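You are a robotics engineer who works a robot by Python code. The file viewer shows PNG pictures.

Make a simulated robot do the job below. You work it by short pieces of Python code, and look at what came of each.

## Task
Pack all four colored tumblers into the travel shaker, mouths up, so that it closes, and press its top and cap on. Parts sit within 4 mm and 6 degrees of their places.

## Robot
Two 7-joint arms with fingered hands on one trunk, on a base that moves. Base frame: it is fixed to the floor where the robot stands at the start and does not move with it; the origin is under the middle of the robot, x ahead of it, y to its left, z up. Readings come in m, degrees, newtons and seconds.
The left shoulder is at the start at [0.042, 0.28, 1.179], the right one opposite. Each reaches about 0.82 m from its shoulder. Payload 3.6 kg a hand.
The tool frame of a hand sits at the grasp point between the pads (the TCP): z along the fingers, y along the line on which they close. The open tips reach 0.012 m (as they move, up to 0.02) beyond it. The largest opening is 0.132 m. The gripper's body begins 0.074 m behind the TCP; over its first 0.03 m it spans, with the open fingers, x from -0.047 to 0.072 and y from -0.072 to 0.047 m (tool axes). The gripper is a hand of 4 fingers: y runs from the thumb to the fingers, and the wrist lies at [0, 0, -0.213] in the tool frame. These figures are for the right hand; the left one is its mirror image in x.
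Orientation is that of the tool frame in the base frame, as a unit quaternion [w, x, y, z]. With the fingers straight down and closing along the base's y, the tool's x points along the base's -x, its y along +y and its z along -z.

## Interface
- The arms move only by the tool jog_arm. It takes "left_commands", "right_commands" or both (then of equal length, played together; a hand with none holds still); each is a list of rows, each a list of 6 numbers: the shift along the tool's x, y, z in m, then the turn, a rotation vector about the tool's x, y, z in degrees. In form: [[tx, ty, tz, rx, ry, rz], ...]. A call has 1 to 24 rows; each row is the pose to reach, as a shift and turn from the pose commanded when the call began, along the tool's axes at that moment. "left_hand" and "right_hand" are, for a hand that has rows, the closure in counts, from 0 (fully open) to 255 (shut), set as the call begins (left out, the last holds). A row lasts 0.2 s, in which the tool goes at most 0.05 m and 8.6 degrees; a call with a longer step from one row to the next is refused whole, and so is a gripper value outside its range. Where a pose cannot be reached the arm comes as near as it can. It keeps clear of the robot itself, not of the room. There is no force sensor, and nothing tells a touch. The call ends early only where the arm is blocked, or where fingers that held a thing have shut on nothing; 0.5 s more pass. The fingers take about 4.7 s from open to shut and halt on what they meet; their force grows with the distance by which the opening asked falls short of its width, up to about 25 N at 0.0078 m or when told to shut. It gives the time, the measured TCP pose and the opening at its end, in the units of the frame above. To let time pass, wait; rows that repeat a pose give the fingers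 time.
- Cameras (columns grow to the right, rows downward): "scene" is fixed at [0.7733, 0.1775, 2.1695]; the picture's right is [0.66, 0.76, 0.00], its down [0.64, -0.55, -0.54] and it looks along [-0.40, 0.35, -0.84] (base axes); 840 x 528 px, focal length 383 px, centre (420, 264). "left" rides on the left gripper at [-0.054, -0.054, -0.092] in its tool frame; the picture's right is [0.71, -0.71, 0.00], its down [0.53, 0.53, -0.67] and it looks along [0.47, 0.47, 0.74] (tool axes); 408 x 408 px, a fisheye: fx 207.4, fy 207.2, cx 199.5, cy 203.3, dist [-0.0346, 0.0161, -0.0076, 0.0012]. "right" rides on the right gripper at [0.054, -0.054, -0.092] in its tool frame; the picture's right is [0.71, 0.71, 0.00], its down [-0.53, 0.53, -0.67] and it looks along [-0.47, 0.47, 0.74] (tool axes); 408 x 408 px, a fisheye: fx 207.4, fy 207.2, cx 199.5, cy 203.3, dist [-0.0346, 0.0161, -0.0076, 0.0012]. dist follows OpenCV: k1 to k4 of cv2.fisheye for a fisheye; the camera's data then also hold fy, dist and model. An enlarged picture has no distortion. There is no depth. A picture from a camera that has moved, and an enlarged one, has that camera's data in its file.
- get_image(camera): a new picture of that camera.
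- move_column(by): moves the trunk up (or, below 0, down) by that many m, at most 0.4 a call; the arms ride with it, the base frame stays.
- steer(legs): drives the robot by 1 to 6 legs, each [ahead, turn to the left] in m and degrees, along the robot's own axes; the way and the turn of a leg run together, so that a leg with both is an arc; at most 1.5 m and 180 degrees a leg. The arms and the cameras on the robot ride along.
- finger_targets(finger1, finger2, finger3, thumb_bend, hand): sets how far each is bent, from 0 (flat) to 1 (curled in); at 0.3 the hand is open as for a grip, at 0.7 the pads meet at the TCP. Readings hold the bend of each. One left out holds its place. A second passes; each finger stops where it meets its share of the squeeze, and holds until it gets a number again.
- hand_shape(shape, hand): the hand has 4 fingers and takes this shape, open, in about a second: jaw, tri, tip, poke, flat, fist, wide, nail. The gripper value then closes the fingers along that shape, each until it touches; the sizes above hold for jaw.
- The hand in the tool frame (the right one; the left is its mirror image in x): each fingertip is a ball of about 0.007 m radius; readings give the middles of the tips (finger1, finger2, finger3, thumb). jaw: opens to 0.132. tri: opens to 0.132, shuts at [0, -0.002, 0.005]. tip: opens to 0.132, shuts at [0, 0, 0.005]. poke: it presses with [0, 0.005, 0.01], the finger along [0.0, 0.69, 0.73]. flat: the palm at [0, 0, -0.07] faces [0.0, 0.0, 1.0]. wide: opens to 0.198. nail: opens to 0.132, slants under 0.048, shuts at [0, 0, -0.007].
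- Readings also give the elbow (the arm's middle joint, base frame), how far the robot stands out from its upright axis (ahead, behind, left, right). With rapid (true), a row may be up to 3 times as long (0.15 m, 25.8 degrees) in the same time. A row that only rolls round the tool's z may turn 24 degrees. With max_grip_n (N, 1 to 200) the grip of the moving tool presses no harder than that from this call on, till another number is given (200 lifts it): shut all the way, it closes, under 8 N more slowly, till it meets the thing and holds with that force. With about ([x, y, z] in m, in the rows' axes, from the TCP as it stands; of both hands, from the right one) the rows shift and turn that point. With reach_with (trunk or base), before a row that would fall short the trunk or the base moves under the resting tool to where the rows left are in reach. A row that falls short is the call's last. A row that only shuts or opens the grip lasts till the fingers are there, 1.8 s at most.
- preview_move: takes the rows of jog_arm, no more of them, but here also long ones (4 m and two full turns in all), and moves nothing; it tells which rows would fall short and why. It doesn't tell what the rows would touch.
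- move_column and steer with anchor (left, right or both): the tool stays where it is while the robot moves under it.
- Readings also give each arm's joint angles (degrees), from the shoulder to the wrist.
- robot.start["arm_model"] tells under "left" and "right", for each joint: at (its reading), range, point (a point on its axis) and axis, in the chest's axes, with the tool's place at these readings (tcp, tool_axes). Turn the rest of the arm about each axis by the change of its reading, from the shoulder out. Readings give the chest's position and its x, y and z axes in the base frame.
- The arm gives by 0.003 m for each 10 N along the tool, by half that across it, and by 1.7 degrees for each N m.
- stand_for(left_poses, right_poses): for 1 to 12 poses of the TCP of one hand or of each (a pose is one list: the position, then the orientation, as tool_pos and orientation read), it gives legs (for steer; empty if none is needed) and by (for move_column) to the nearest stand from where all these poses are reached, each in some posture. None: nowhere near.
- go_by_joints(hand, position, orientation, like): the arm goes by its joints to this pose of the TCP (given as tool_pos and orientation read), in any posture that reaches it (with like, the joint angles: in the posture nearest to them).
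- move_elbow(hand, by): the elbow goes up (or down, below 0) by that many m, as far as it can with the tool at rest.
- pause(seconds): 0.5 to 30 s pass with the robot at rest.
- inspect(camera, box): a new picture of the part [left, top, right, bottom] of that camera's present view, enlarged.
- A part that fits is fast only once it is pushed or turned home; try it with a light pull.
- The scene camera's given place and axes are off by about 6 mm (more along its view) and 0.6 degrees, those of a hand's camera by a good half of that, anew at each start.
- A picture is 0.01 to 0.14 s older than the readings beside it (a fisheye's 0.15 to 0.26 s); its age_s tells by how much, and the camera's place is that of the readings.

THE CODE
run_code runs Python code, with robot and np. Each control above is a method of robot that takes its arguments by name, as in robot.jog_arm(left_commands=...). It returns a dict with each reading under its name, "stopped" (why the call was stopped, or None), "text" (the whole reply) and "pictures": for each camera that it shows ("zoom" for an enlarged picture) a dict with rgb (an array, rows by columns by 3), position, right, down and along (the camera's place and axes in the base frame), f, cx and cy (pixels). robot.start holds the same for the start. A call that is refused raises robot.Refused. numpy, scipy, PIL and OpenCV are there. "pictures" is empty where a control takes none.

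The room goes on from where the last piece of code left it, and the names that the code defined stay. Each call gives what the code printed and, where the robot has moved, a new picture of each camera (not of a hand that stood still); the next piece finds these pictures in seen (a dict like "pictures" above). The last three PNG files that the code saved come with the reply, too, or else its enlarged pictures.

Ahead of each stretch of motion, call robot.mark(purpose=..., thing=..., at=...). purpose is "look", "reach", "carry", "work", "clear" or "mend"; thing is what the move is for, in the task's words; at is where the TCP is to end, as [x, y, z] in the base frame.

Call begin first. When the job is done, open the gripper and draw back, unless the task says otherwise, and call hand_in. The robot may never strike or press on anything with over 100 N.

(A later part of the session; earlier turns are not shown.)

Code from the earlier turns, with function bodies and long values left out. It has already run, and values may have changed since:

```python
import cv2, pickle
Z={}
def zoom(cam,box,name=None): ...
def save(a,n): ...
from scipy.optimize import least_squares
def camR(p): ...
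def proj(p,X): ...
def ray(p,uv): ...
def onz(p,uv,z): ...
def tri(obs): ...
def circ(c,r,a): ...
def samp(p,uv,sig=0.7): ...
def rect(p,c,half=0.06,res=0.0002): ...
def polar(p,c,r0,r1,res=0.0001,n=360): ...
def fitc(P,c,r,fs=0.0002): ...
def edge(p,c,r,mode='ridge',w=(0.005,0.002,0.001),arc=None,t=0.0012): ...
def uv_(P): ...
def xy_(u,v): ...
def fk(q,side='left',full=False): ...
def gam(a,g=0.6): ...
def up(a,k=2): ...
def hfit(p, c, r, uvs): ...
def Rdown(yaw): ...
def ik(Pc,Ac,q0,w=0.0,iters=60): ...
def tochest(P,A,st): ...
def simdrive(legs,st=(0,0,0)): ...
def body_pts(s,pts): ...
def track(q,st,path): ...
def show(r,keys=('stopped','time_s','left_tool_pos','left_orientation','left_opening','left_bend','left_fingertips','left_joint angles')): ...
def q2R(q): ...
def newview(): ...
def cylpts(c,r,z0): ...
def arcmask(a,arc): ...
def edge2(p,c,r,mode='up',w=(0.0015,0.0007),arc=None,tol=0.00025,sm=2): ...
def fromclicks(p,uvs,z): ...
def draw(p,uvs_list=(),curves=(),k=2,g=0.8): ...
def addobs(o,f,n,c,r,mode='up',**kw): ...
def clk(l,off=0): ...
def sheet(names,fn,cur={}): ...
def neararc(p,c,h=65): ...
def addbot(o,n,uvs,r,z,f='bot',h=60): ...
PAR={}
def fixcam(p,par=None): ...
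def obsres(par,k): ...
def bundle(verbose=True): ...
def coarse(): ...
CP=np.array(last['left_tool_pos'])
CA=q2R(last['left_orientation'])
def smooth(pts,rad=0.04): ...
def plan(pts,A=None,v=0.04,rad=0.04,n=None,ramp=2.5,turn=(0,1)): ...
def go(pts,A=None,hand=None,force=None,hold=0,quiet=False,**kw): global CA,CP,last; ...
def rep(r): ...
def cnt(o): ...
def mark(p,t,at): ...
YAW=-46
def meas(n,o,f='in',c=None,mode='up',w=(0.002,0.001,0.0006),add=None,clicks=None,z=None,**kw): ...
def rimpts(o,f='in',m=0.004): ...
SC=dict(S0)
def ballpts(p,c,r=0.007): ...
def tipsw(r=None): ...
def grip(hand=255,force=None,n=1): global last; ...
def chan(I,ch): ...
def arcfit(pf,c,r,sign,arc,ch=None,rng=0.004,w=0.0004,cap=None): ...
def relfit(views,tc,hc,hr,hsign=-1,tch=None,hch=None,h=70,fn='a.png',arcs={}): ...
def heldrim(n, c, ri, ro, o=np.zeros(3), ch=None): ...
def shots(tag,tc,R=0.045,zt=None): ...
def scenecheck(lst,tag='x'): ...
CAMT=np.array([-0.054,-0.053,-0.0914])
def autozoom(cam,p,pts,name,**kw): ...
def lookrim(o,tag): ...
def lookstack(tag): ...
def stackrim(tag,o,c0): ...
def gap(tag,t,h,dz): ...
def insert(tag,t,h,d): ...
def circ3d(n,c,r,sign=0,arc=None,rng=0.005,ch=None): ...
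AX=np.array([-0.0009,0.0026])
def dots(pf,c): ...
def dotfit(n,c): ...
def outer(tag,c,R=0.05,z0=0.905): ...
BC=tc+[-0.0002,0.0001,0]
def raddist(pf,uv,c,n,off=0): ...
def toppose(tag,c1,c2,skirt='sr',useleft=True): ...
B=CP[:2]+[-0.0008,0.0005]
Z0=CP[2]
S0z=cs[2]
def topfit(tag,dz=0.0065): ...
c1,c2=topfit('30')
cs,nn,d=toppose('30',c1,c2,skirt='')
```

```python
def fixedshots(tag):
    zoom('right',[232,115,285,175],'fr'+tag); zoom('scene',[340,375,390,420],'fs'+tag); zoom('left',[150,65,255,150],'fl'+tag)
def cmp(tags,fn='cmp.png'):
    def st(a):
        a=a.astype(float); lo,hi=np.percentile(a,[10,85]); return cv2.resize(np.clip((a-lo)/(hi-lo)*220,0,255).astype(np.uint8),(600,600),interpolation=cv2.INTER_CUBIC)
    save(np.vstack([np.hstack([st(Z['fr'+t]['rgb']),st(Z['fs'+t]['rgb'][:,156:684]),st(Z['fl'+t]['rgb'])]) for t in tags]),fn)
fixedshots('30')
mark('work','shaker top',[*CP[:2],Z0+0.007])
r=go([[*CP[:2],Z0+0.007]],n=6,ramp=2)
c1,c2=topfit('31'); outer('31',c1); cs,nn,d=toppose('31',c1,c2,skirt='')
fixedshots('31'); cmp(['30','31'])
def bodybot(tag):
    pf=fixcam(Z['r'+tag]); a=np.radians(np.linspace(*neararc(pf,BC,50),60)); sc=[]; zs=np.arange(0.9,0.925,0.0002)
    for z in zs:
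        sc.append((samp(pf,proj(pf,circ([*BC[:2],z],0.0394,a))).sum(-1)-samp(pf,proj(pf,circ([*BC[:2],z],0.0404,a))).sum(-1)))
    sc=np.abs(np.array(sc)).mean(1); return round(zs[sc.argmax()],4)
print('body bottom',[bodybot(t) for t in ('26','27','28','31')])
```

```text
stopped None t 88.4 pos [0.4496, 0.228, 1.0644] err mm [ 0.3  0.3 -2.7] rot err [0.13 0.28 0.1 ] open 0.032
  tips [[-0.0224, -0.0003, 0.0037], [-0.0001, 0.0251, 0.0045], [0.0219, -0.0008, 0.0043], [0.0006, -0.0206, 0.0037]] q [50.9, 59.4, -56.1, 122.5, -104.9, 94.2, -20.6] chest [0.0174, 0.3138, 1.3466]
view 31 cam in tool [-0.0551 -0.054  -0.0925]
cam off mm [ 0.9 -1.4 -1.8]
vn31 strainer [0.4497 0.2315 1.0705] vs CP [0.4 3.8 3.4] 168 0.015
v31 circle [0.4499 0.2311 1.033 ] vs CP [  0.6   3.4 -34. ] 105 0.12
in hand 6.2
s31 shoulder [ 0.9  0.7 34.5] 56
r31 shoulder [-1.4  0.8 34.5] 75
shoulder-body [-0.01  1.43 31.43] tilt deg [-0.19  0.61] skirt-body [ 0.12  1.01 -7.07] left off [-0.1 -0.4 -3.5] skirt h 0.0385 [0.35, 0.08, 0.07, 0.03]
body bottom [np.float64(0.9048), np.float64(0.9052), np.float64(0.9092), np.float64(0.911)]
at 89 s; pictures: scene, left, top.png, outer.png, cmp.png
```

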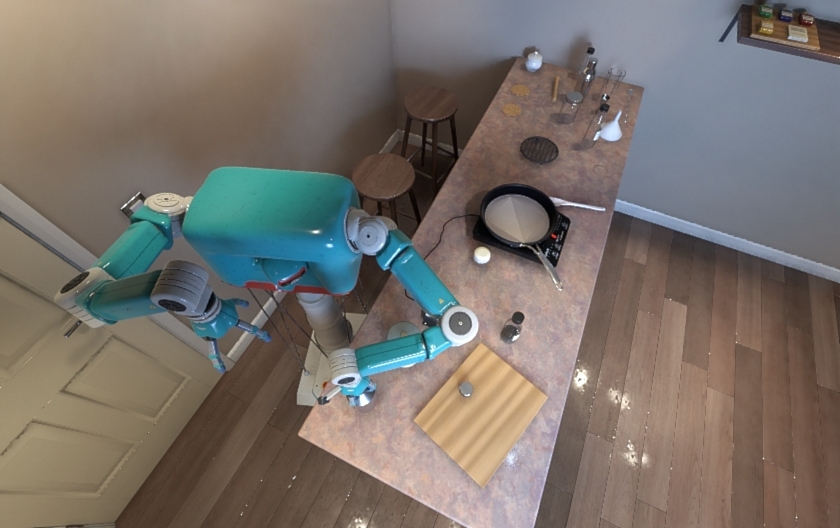

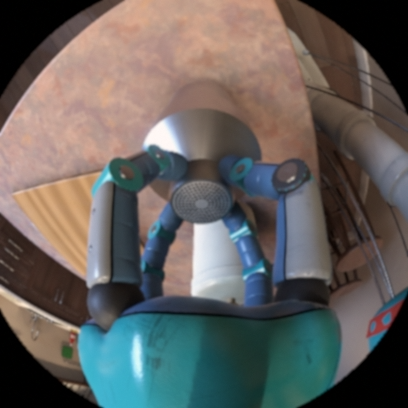

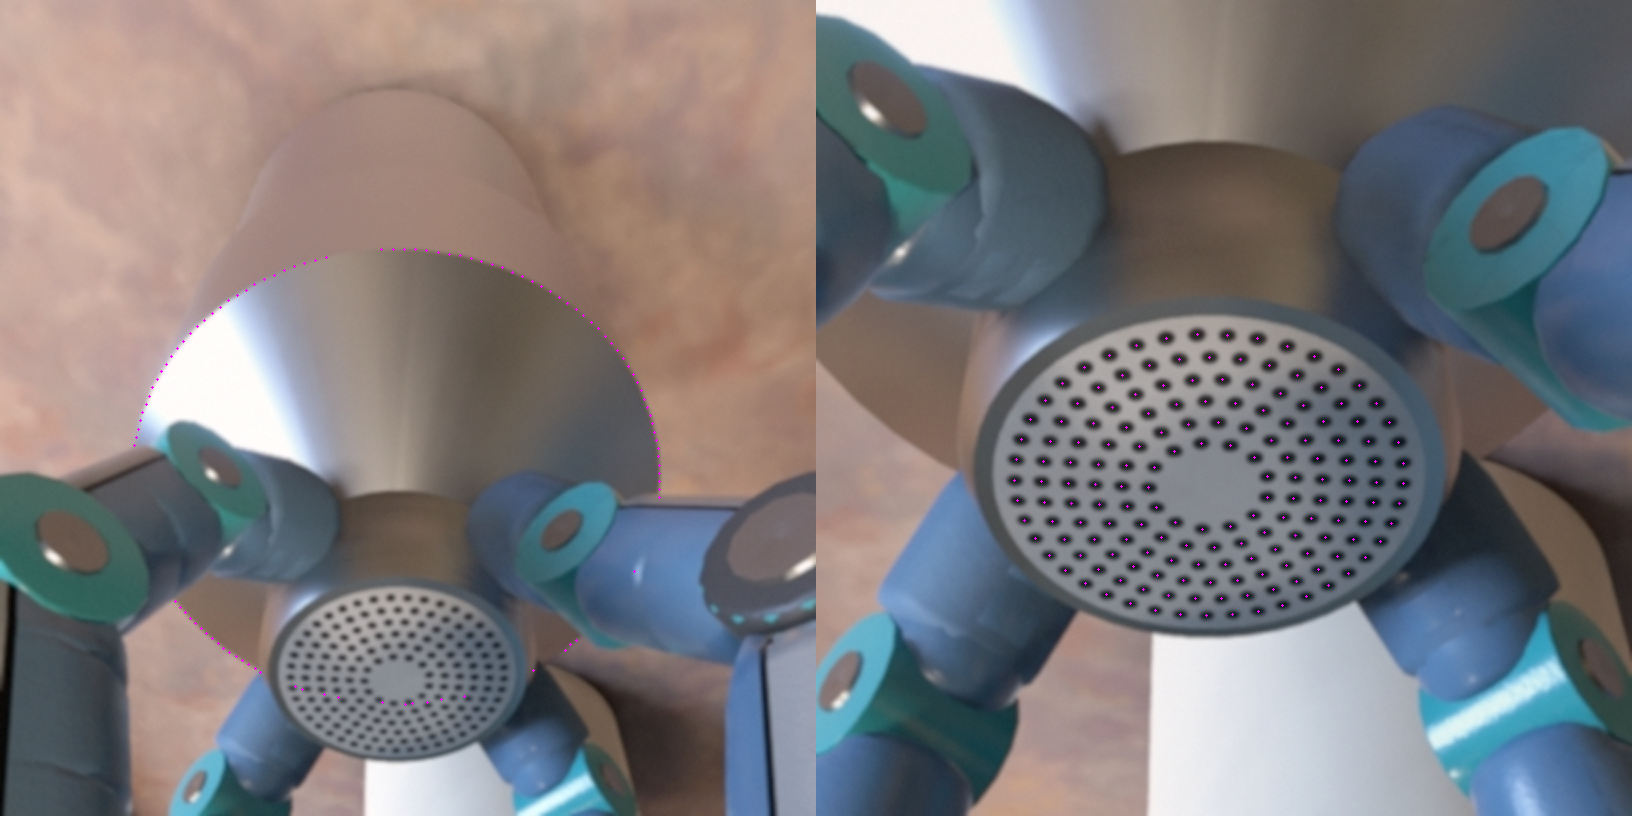

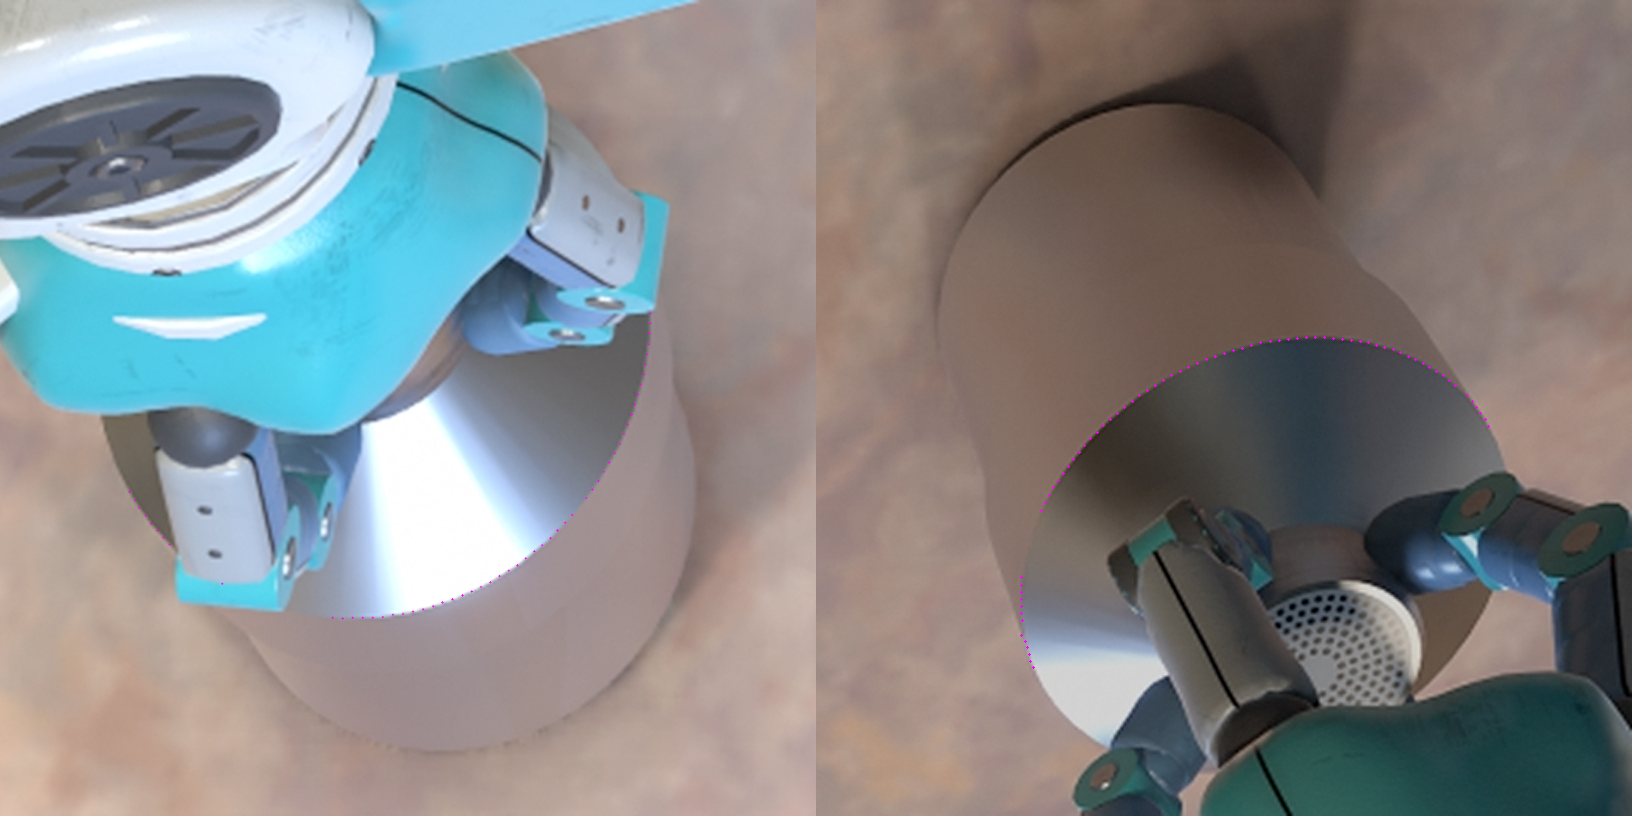

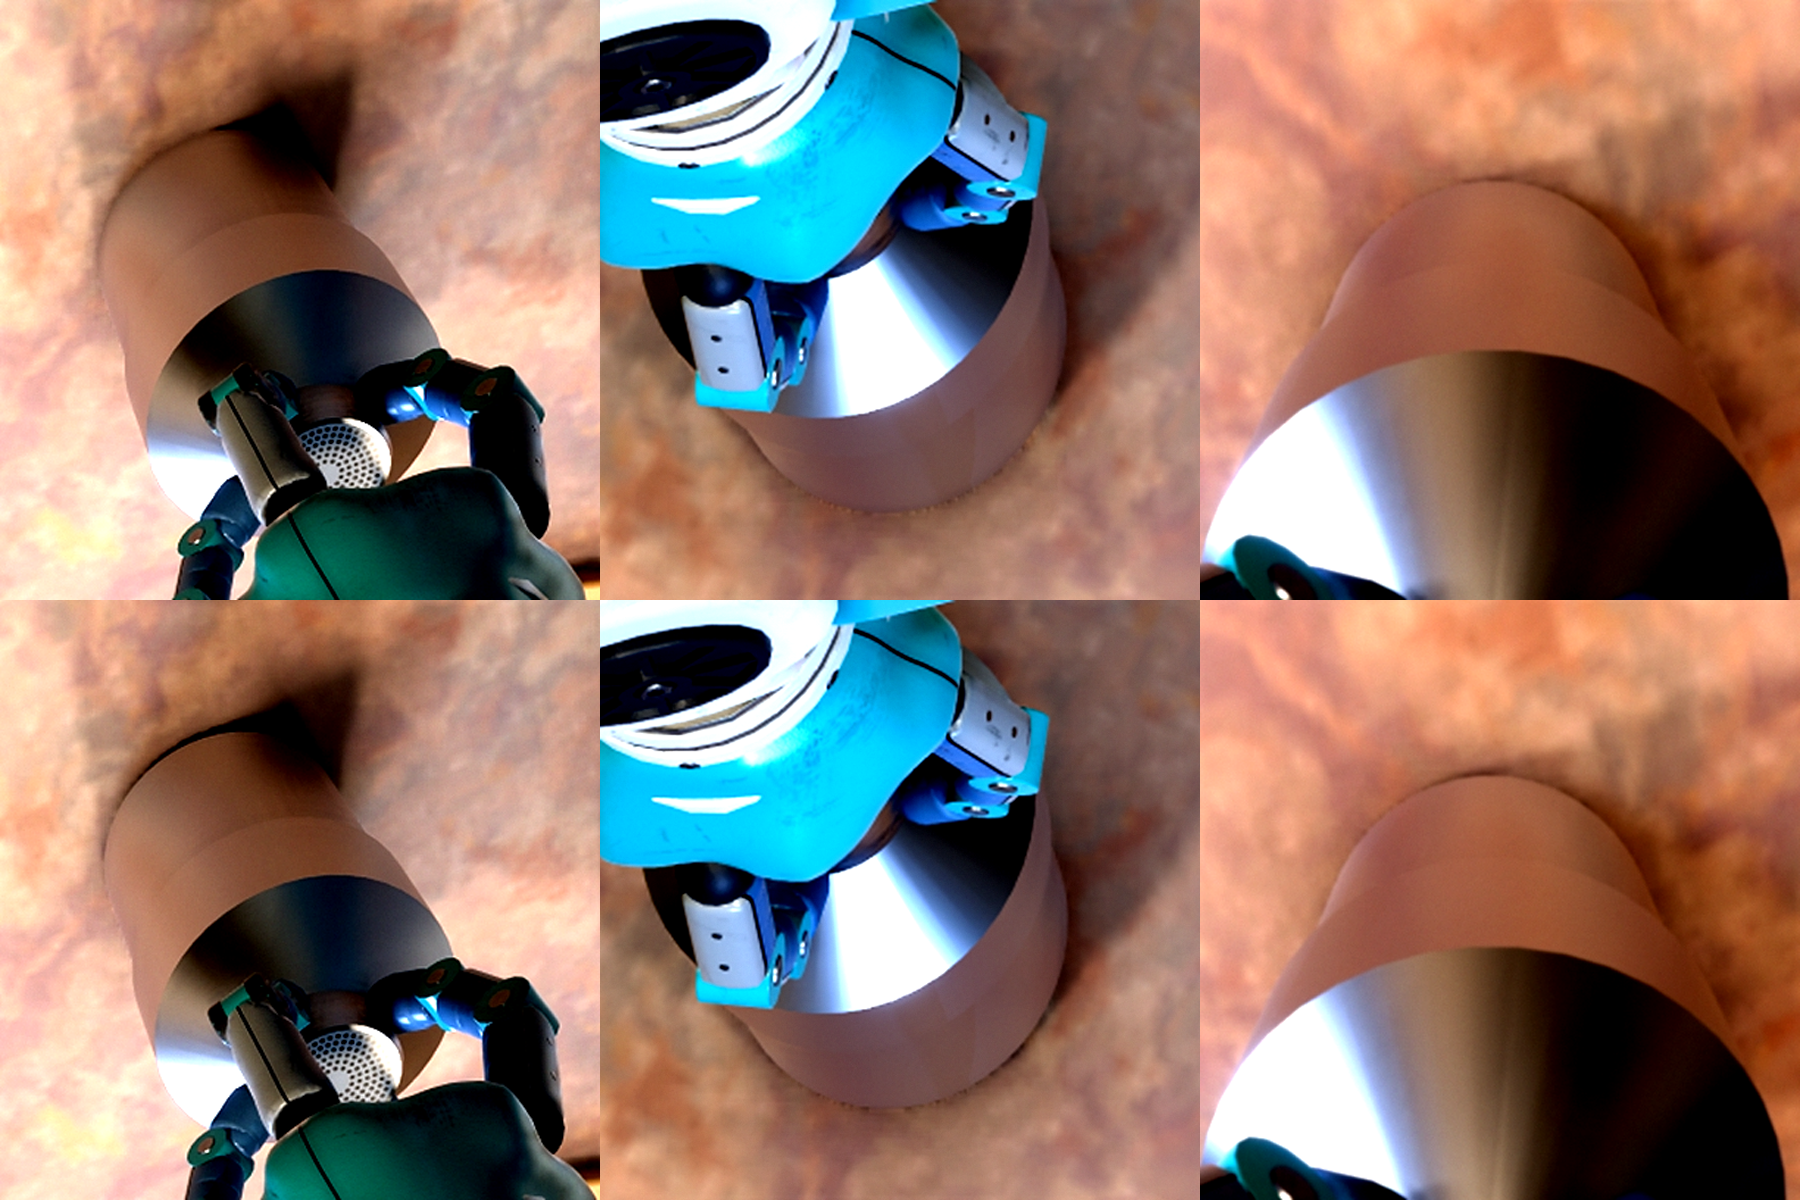

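```python
mark('carry','travel shaker',[*CP[:2],Z0-0.001])
r=go([[*CP[:2],Z0-0.001]],n=3,ramp=1)
mark('clear','shaker top',CP)
r=grip(cnt(0.064))
autozoom('scene',fixcam(SC),rimpts('cap','top'),'sx_cap'); cc=np.r_[PAR['xy','cap'],PAR['f','cap','top'][0]]
e=arcfit(fixcam(Z['sx_cap']),cc,0.0201,0,None,rng=0.001); print(e['c']-cc,e['n'],e['sd'])
assert e['n']>100 and e['sd']<0.00015
y=cc[:2]+[-0.0005,-0.001]-AX
mark('reach','cap',[*y,cc[2]-0.008])
pts=[[*CP[:2],1.105],[0.60,0.32,1.10],[*y,1.03],[*y,cc[2]+0.02]]; kw=dict(v=0.04,rad=[(0.02,0.04),(0.08,0.08),(0.05,0.04)],ramp=3)
pv=robot.preview_move(left_commands=plan(pts,Rdown(YAW),**kw)[0])['text']; print(pv)
assert pv.startswith('every row')
r=go(pts,Rdown(YAW),**kw)
p=newview(); print(CA.T@(p['position']-CP)); autozoom('left',p,cylpts(cc,0.03,0.92),'v32')
c3,im=circ3d('v32',cc-[0,0.001,0.002],0.0201); save(im,'a.png')
outer('32',BC+[0,0,0.05])
```

```text
stopped None t 89.4 pos [0.4482, 0.2276, 1.0605] err mm [-1.1 -0.1  1.4] rot err [0.04 0.07 0.1 ] open 0.032
  tips [[-0.0224, -0.0003, 0.0037], [-0.0001, 0.0251, 0.0045], [0.0219, -0.0008, 0.0043], [0.0006, -0.0206, 0.0037]] q [50.4, 59.0, -56.6, 122.3, -105.9, 93.7, -20.7] chest [0.017, 0.3141, 1.3467]
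stopped None t 90.8 pos [0.449, 0.2282, 1.0614] err mm [-0.3  0.5  2.3] rot err [0.08 0.17 0.1 ] open 0.0635
  tips [[-0.0379, -0.0003, 0.0043], [-0.0004, 0.0383, 0.0056], [0.0389, -0.0002, 0.006], [0.0002, -0.038, 0.0054]] q [50.5, 59.1, -56.5, 122.4, -105.7, 93.8, -20.6] chest [0.0171, 0.3127, 1.3474]
[-0.0001 -0.      0.    ] 171 4.539011243964351e-05
every row is in reach
left fingertips at the last pose, as now bent (base frame): [[0.664, 0.462, 0.961], [0.665, 0.516, 0.96], [0.61, 0.517, 0.961], [0.61, 0.463, 0.961]]
stopped None t 94.2 pos [0.6377, 0.4885, 0.9659] err mm [0.3 0.  1.5] rot err [ 0.11 -0.04 -0.01] open 0.0636
  tips [[-0.0379, -0.0003, 0.0043], [-0.0004, 0.0383, 0.0056], [0.0389, -0.0002, 0.006], [0.0002, -0.038, 0.0054]] q [16.8, 92.5, -51.8, 99.2, -93.0, 54.3, -76.6] chest [0.0171, 0.3129, 1.3474]
view 32 cam in tool [-0.0535 -0.0542 -0.0895]
[-0.0537 -0.0541 -0.0909]
v32 circle [0.638  0.4929 0.9424] vs CP [  0.6   4.4 -22. ] 164 0.06
at 94 s; pictures: scene, left, a.png, outer.png
```

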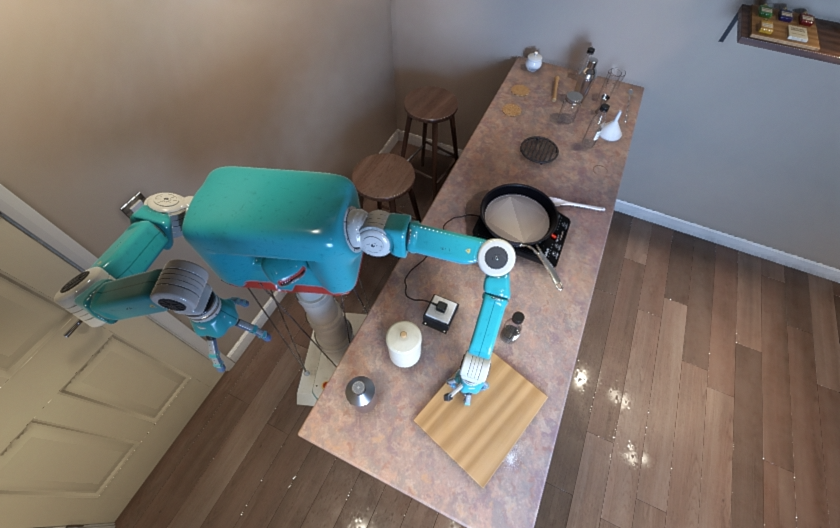

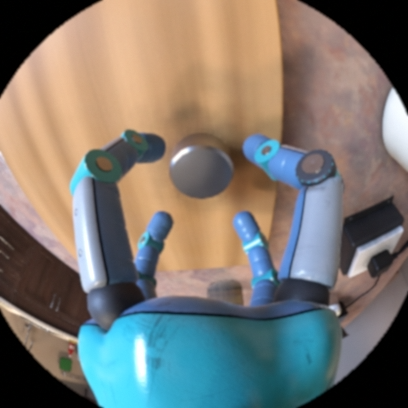

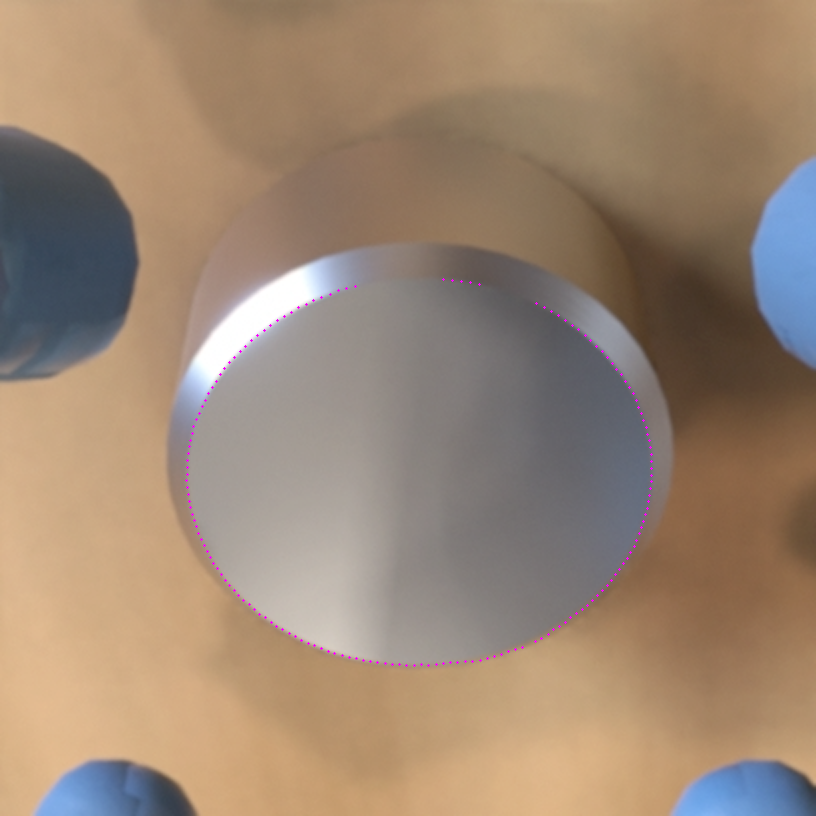

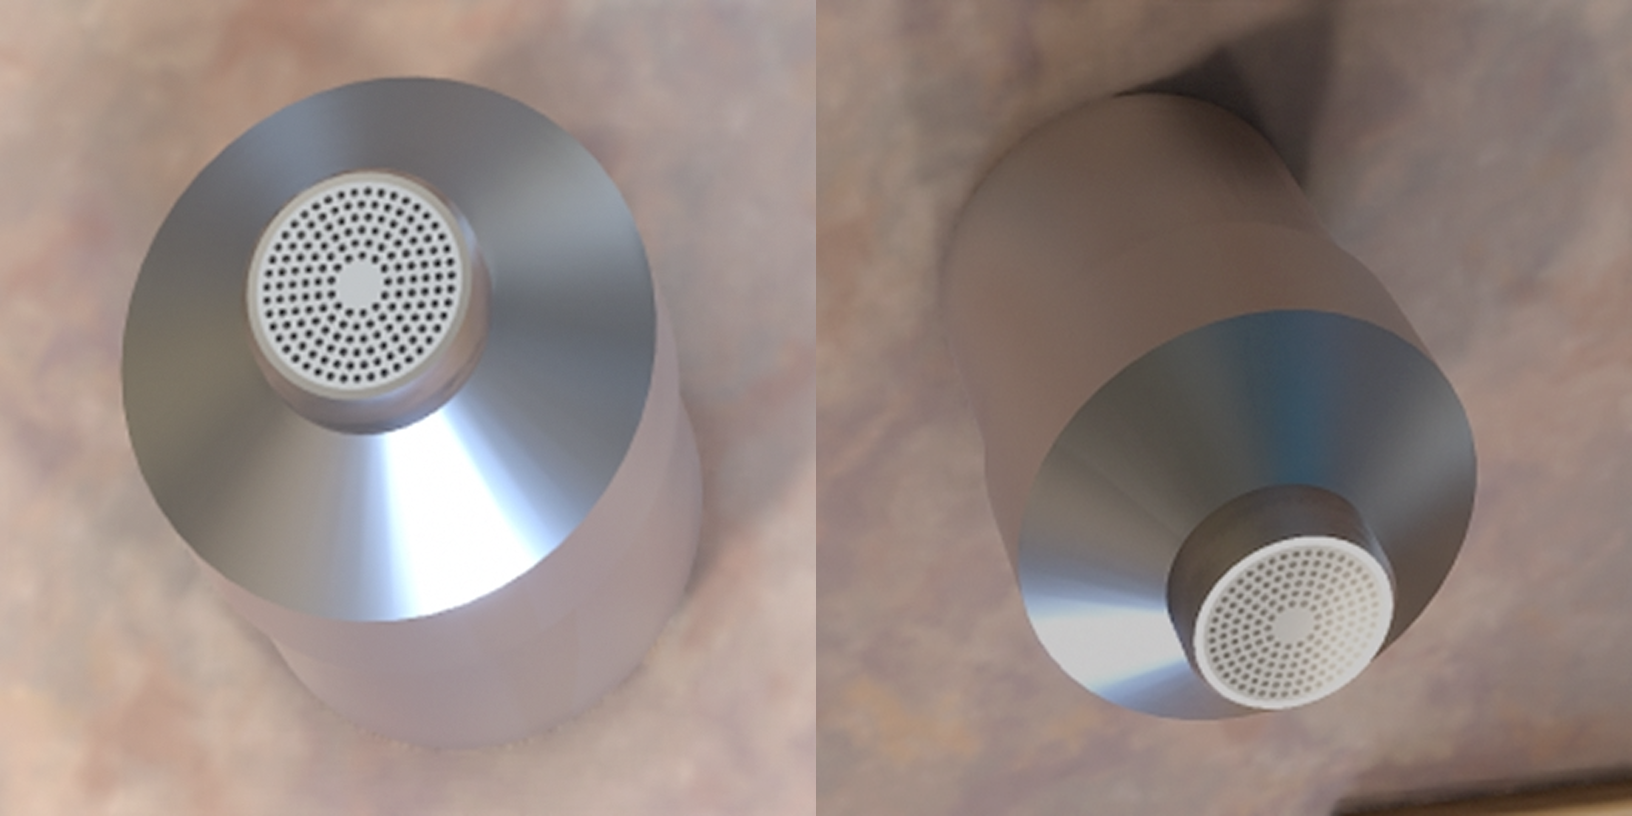

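```python
pf=fixcam(Z['v32'])
for nm,uvs in (('chamfer',clk([(168,450),(230,313),(420,243),(600,315),(672,450)])),('bottom',clk([(410,137),(290,175),(205,270),(540,170),(625,255)]))):
    s=least_squares(lambda q:np.hypot(*(onz(pf,uvs,q[0])[:,:2]-c3[:2]).T)-q[1],[0.93,0.02]); print(nm,s.x,round((c3[2]-s.x[0])*1000,1),np.round(s.fun*1000,1))
SH=arcfit(fixcam(Z['s32']),BC+[0,0,0.0297],0.0431,0,None)['c']; NK=arcfit(fixcam(Z['s32']),SH+[0,0,0.0372],0.0161,-1,None,rng=0.001)['c']
print('shoulder',np.round((SH-BC)*1000,2),'neck',np.round((NK-BC)*1000,2),'right cam',np.round((arcfit(fixcam(Z['r32']),SH,0.0431,0,None)['c']-SH)*1000,2))
r=go([[*(c3[:2]-AX),c3[2]-0.0045]],v=0.012,ramp=1.5)
r=grip(255,25)
def capfit(tag,dz=0.005):
    p=newview(); off=p['position']-(CP+CA@CAMT); print('cam off mm',np.round(off*1000,1)); oz=off[2]-0.001 if abs(off[2]-0.001)>0.003 else 0
    c=np.r_[CP[:2]+AX,CP[2]+dz+oz]
    autozoom('left',p,cylpts(c,0.031,c[2]-0.025),'vn'+tag); autozoom('left',p,cylpts(c-[0,0,0.03],0.046,c[2]-0.09),'v'+tag)
    for n in ('v'+tag,'vn'+tag): Z[n]['position']=CP+CA@CAMT+[0,0,oz]
    c3,im=circ3d('vn'+tag,c,0.0201,rng=0.003); save(np.hstack([im,up(gam(Z['v'+tag]['rgb'],.8))]),'cap.png'); return c3
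c3=capfit('33')
```

```text
chamfer [0.9405 0.022 ] 1.9 [-0.1  0.2  0.1 -0.4  0.1]
bottom [0.9203 0.022 ] 22.2 [ 0.1 -0.1 -0.  -0.   0.1]
shoulder [-0.18  0.14 29.7 ] neck [-0.21  0.14 66.9 ] right cam [-0.44 -0.68  0.  ]
stopped None t 95.4 pos [0.6383, 0.491, 0.9386] err mm [-0.6  0.7  0.7] rot err [ 0.21 -0.09 -0.05] open 0.0636
  tips [[-0.0379, -0.0003, 0.0043], [-0.0004, 0.0383, 0.0056], [0.0389, -0.0002, 0.006], [0.0002, -0.038, 0.0054]] q [16.4, 88.8, -52.9, 95.8, -95.1, 53.2, -77.3] chest [0.0171, 0.3128, 1.3474]
stopped None t 97.3 pos [0.6391, 0.4903, 0.9394] err mm [0.2 0.  1.5] rot err [0.04 0.11 0.1 ] open 0.0388
  tips [[-0.0256, 0.0008, 0.0038], [-0.0005, 0.0256, 0.0052], [0.0253, 0.0001, 0.0042], [-0.0002, -0.0246, 0.0049]] q [16.4, 89.0, -52.8, 95.9, -95.1, 53.1, -77.2] chest [0.0171, 0.3128, 1.3474]
view 33 cam in tool [-0.0542 -0.0547 -0.0909]
cam off mm [-0.6 -1.3  0.9]
vn33 circle [0.6378 0.493  0.9437] vs CP [-1.1  2.8  5.8] 165 0.08
at 97 s; pictures: scene, left, cap.png
```

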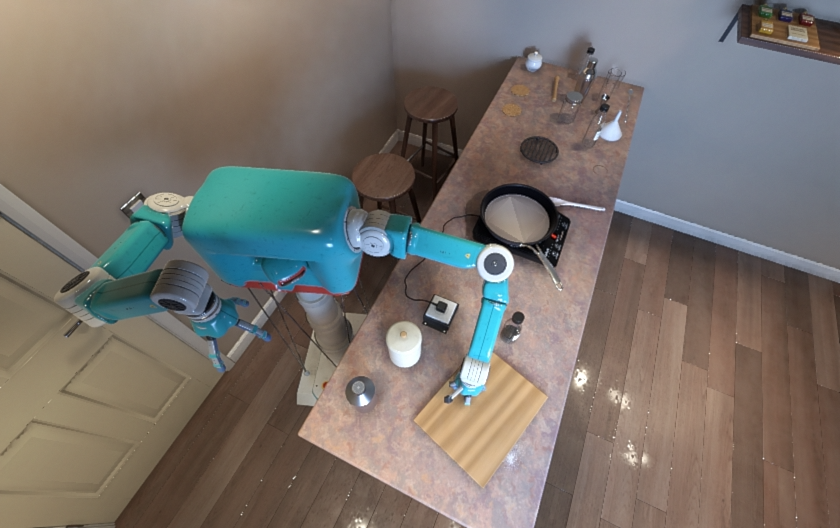

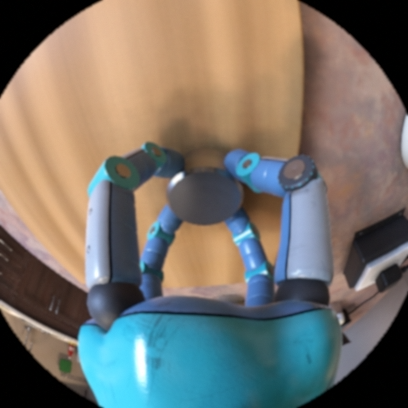

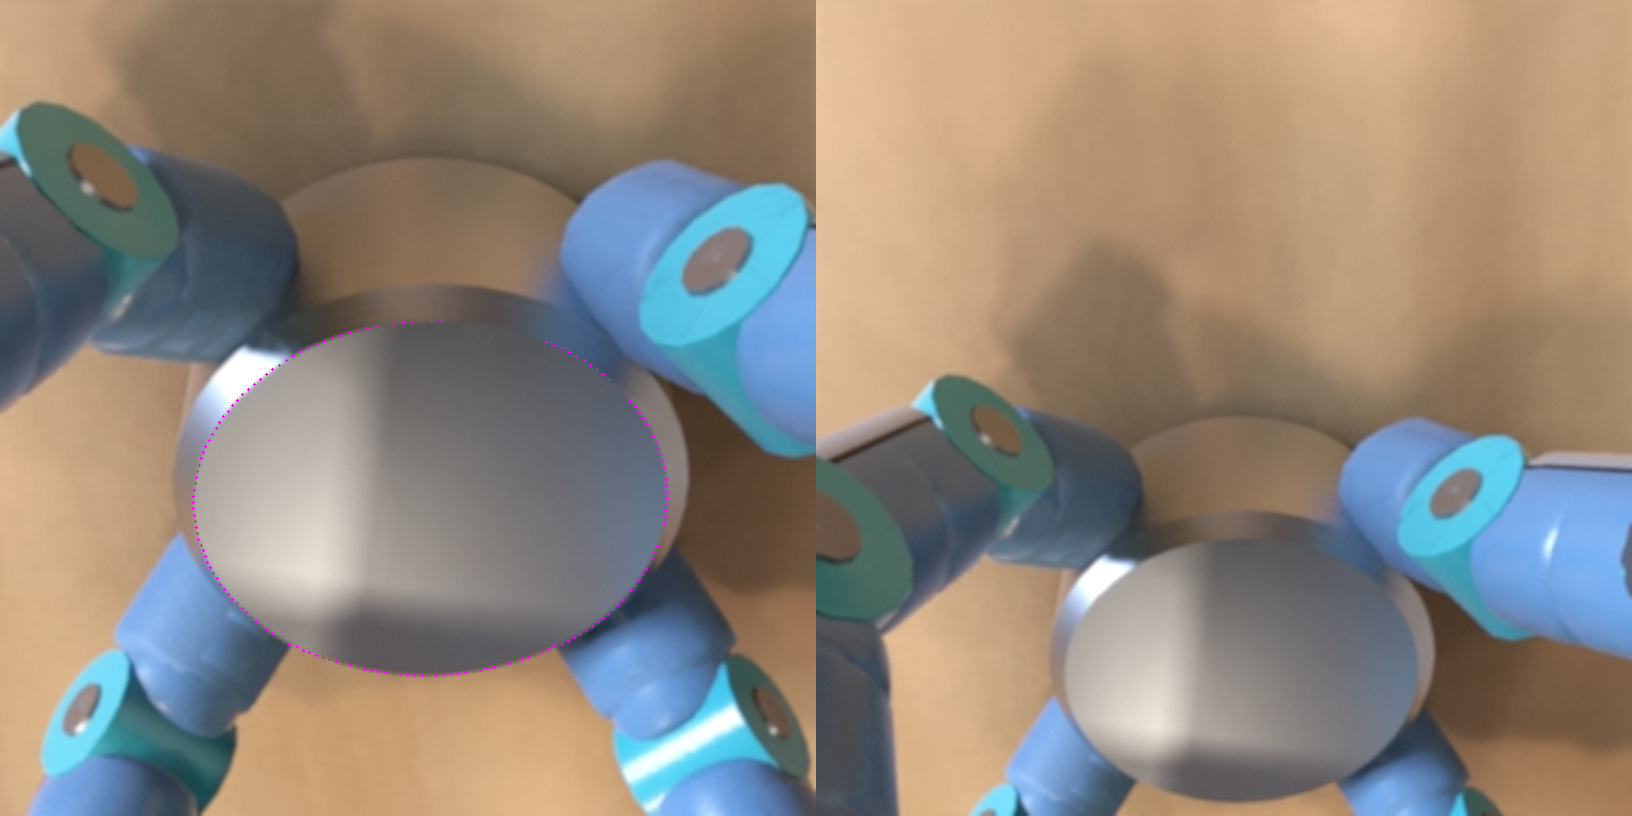

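```python
B=np.array([0.4503,0.2308])-(c3-CP)[:2]
mark('carry','cap',[*B,1.066])
pts=[[*CP[:2],1.01],[0.595,0.32,1.125],[*B,1.13],[*B,1.094]]; kw=dict(v=0.038,rad=[(0.045,0.05),(0.08,0.08),(0.05,0.02)],ramp=4)
pv=robot.preview_move(left_commands=plan(pts,**kw)[0])['text']; print(pv)
assert pv.startswith('every row')
r=go(pts,**kw)
c3=capfit('34'); outer('34',SH+[0,0,0.05],0.046,SH[2])
```

```text
every row is in reach
left fingertips at the last pose, as now bent (base frame): [[0.468, 0.211, 1.092], [0.469, 0.246, 1.091], [0.433, 0.247, 1.091], [0.433, 0.212, 1.091]]
stopped None t 101.2 pos [0.4518, 0.2291, 1.0966] err mm [0.4 1.1 2.6] rot err [-0.11  0.04 -0.16] open 0.0388
  tips [[-0.0256, 0.0008, 0.0038], [-0.0005, 0.0256, 0.0052], [0.0251, -0.0001, 0.0044], [-0.0002, -0.0246, 0.0049]] q [52.8, 62.1, -53.1, 124.6, -100.7, 94.5, -20.5] chest [0.0172, 0.3125, 1.3472]
view 34 cam in tool [-0.0545 -0.0535 -0.0902]
cam off mm [0.3 0.5 1.5]
vn34 circle [0.45   0.2305 1.0992] vs CP [-1.4  2.5  5.2] 147 0.1
at 101 s; pictures: scene, left, cap.png, outer.png
```

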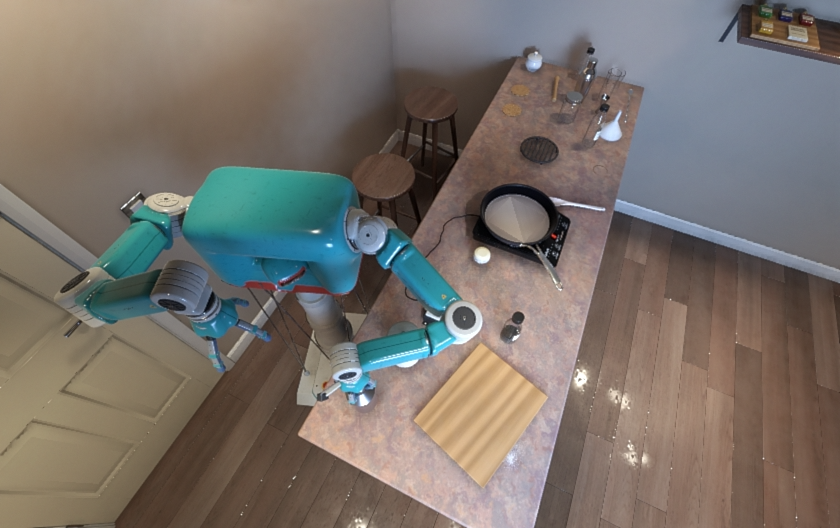

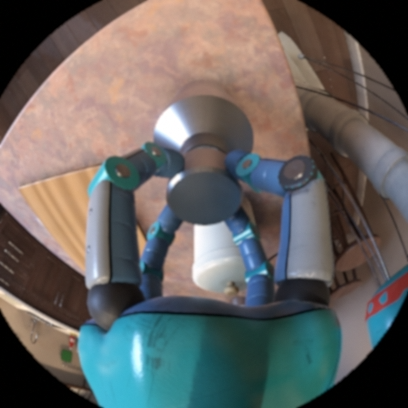

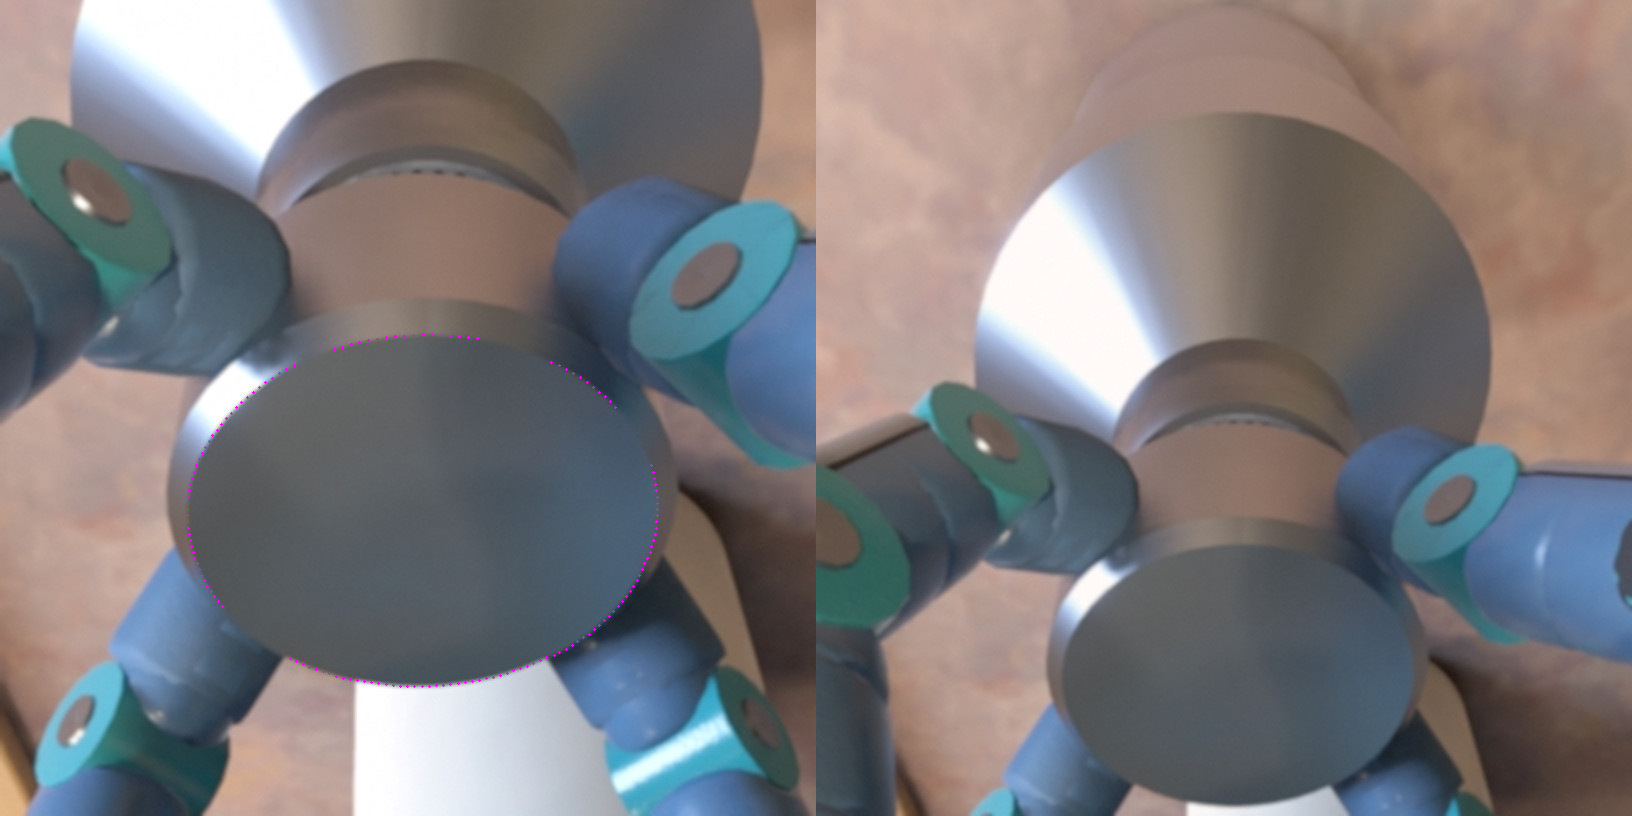

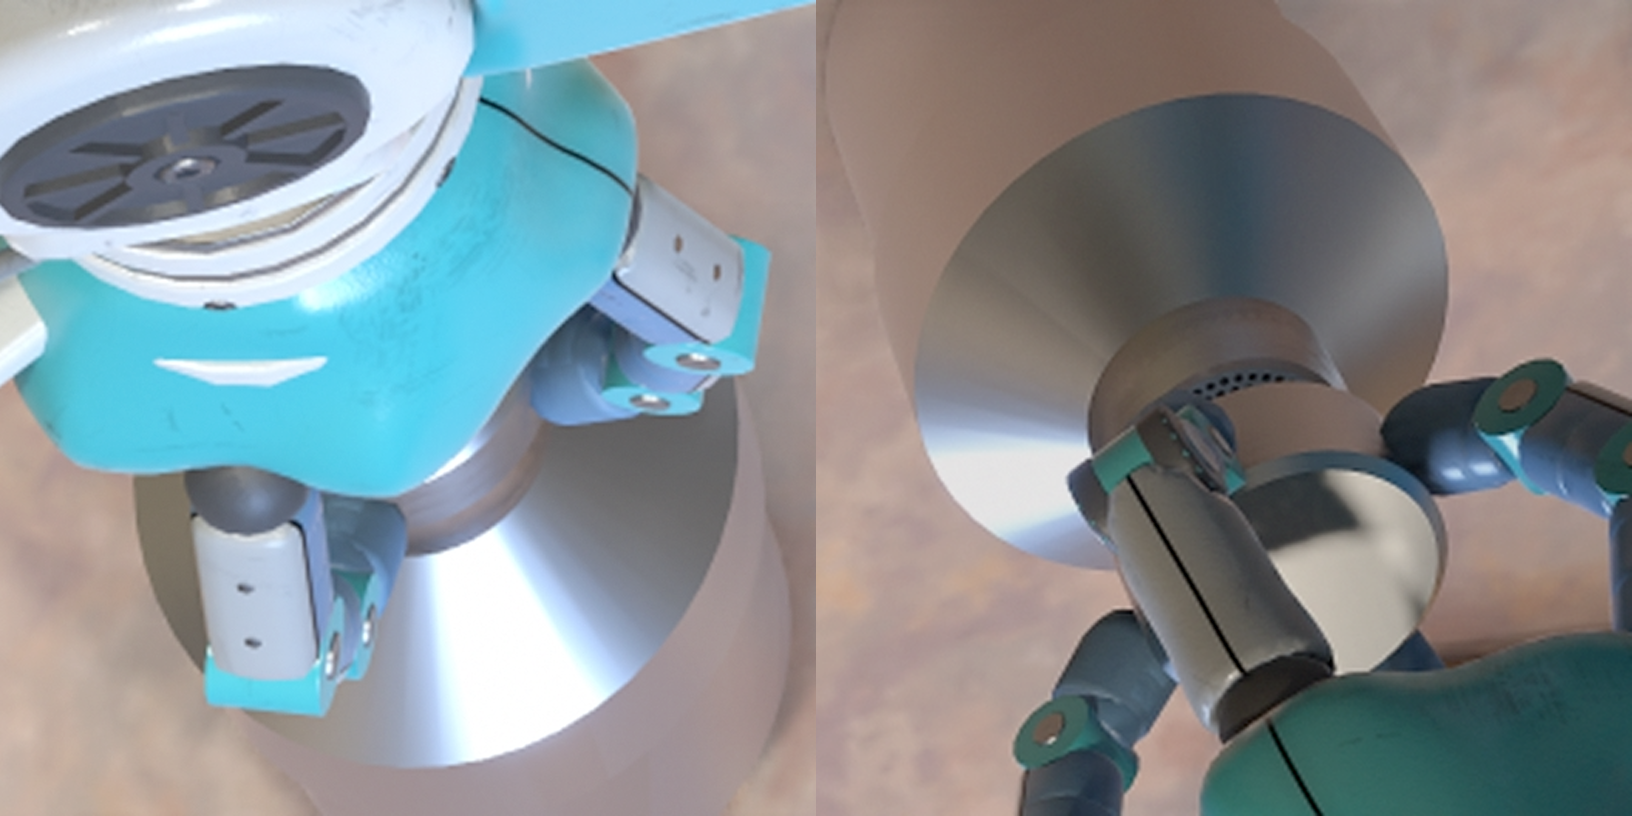

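```python
def caprel(tag,c3):
    s_,im1=circ3d('v'+tag,SH+[0.0005,0.0015,0],0.0431,rng=0.003); d=c3-s_-[0,0,0.0372+0.0222]; print('left: cap bottom - neck top',np.round(d*1000,2))
    pf=fixcam(Z['vn'+tag]); e=arcfit(pf,c3-[0,0,0.0222],0.022,0,neararc(pf,c3,35),rng=0.001); print('bottom vs top of cap',np.round((e['c']-c3)*1000,2),e['n']); im2=draw(pf,[e['uv']])
    pf=fixcam(Z['r'+tag]); e1=arcfit(pf,SH,0.0431,0,None,rng=0.003); e2=arcfit(pf,e1['c']+c3-s_,0.0201,-1,[0,190],rng=0.0015); print('right:',np.round((e2['c']-e1['c'])*1000,2),e2['n'])
    save(np.hstack([cv2.resize(i,(640,640)) for i in (im1,im2,draw(pf,[e1['uv'],e2['uv']]))]),'rel.png'); return d
d=caprel('34',c3)
```

```text
v34 circle [0.4494 0.2295 1.0265] vs CP [ -2.    1.5 -67.5] 90 0.05
left: cap bottom - neck top [ 0.65  0.99 13.28]
bottom vs top of cap [  0.01  -0.25 -22.2 ] 30
right: [ 0.84  0.3  72.68] 65
at 101 s; pictures: rel.png
```

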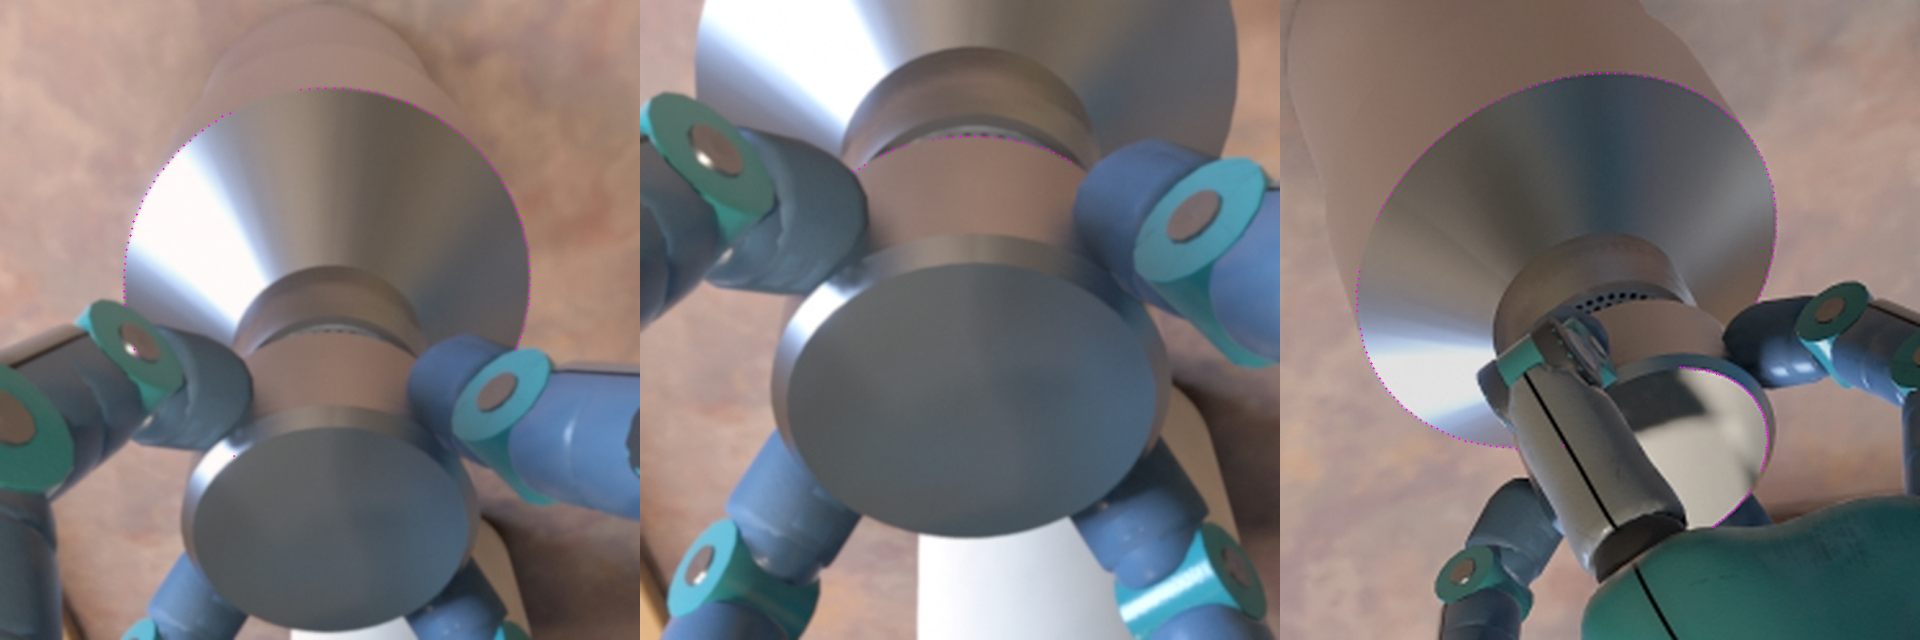

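```python
B=CP[:2]+[-0.0008,-0.0007]
r=go([[*B,CP[2]-0.008],[*B,CP[2]-0.021]],n=5,ramp=1.5,rad=0.002)
c3=capfit('35'); outer('35',SH+[0,0,0.05],0.046,SH[2]); d=caprel('35',c3)
```

```text
stopped None t 102.3 pos [0.4502, 0.2276, 1.0756] err mm [-0.4  0.3  2.6] rot err [-0.11  0.04 -0.16] open 0.0388
  tips [[-0.0256, 0.0008, 0.0038], [-0.0005, 0.0256, 0.0052], [0.0251, -0.0001, 0.0044], [-0.0002, -0.0246, 0.0049]] q [50.9, 61.1, -54.8, 123.8, -103.7, 92.9, -21.0] chest [0.0173, 0.3126, 1.3472]
view 35 cam in tool [-0.0551 -0.0545 -0.0907]
cam off mm [-0.9 -1.4  2. ]
vn35 circle [0.4493 0.2299 1.0783] vs CP [-1.3  2.5  5.3] 144 0.09
v35 circle [0.4497 0.2294 1.0252] vs CP [ -0.8   2.1 -47.8] 77 0.11
left: cap bottom - neck top [-0.45  0.44 -6.34]
bottom vs top of cap [  0.1   -0.25 -22.2 ] 34
right: [ 0.06  0.05 53.06] 61
at 102 s; pictures: scene, left, cap.png, outer.png, rel.png
```

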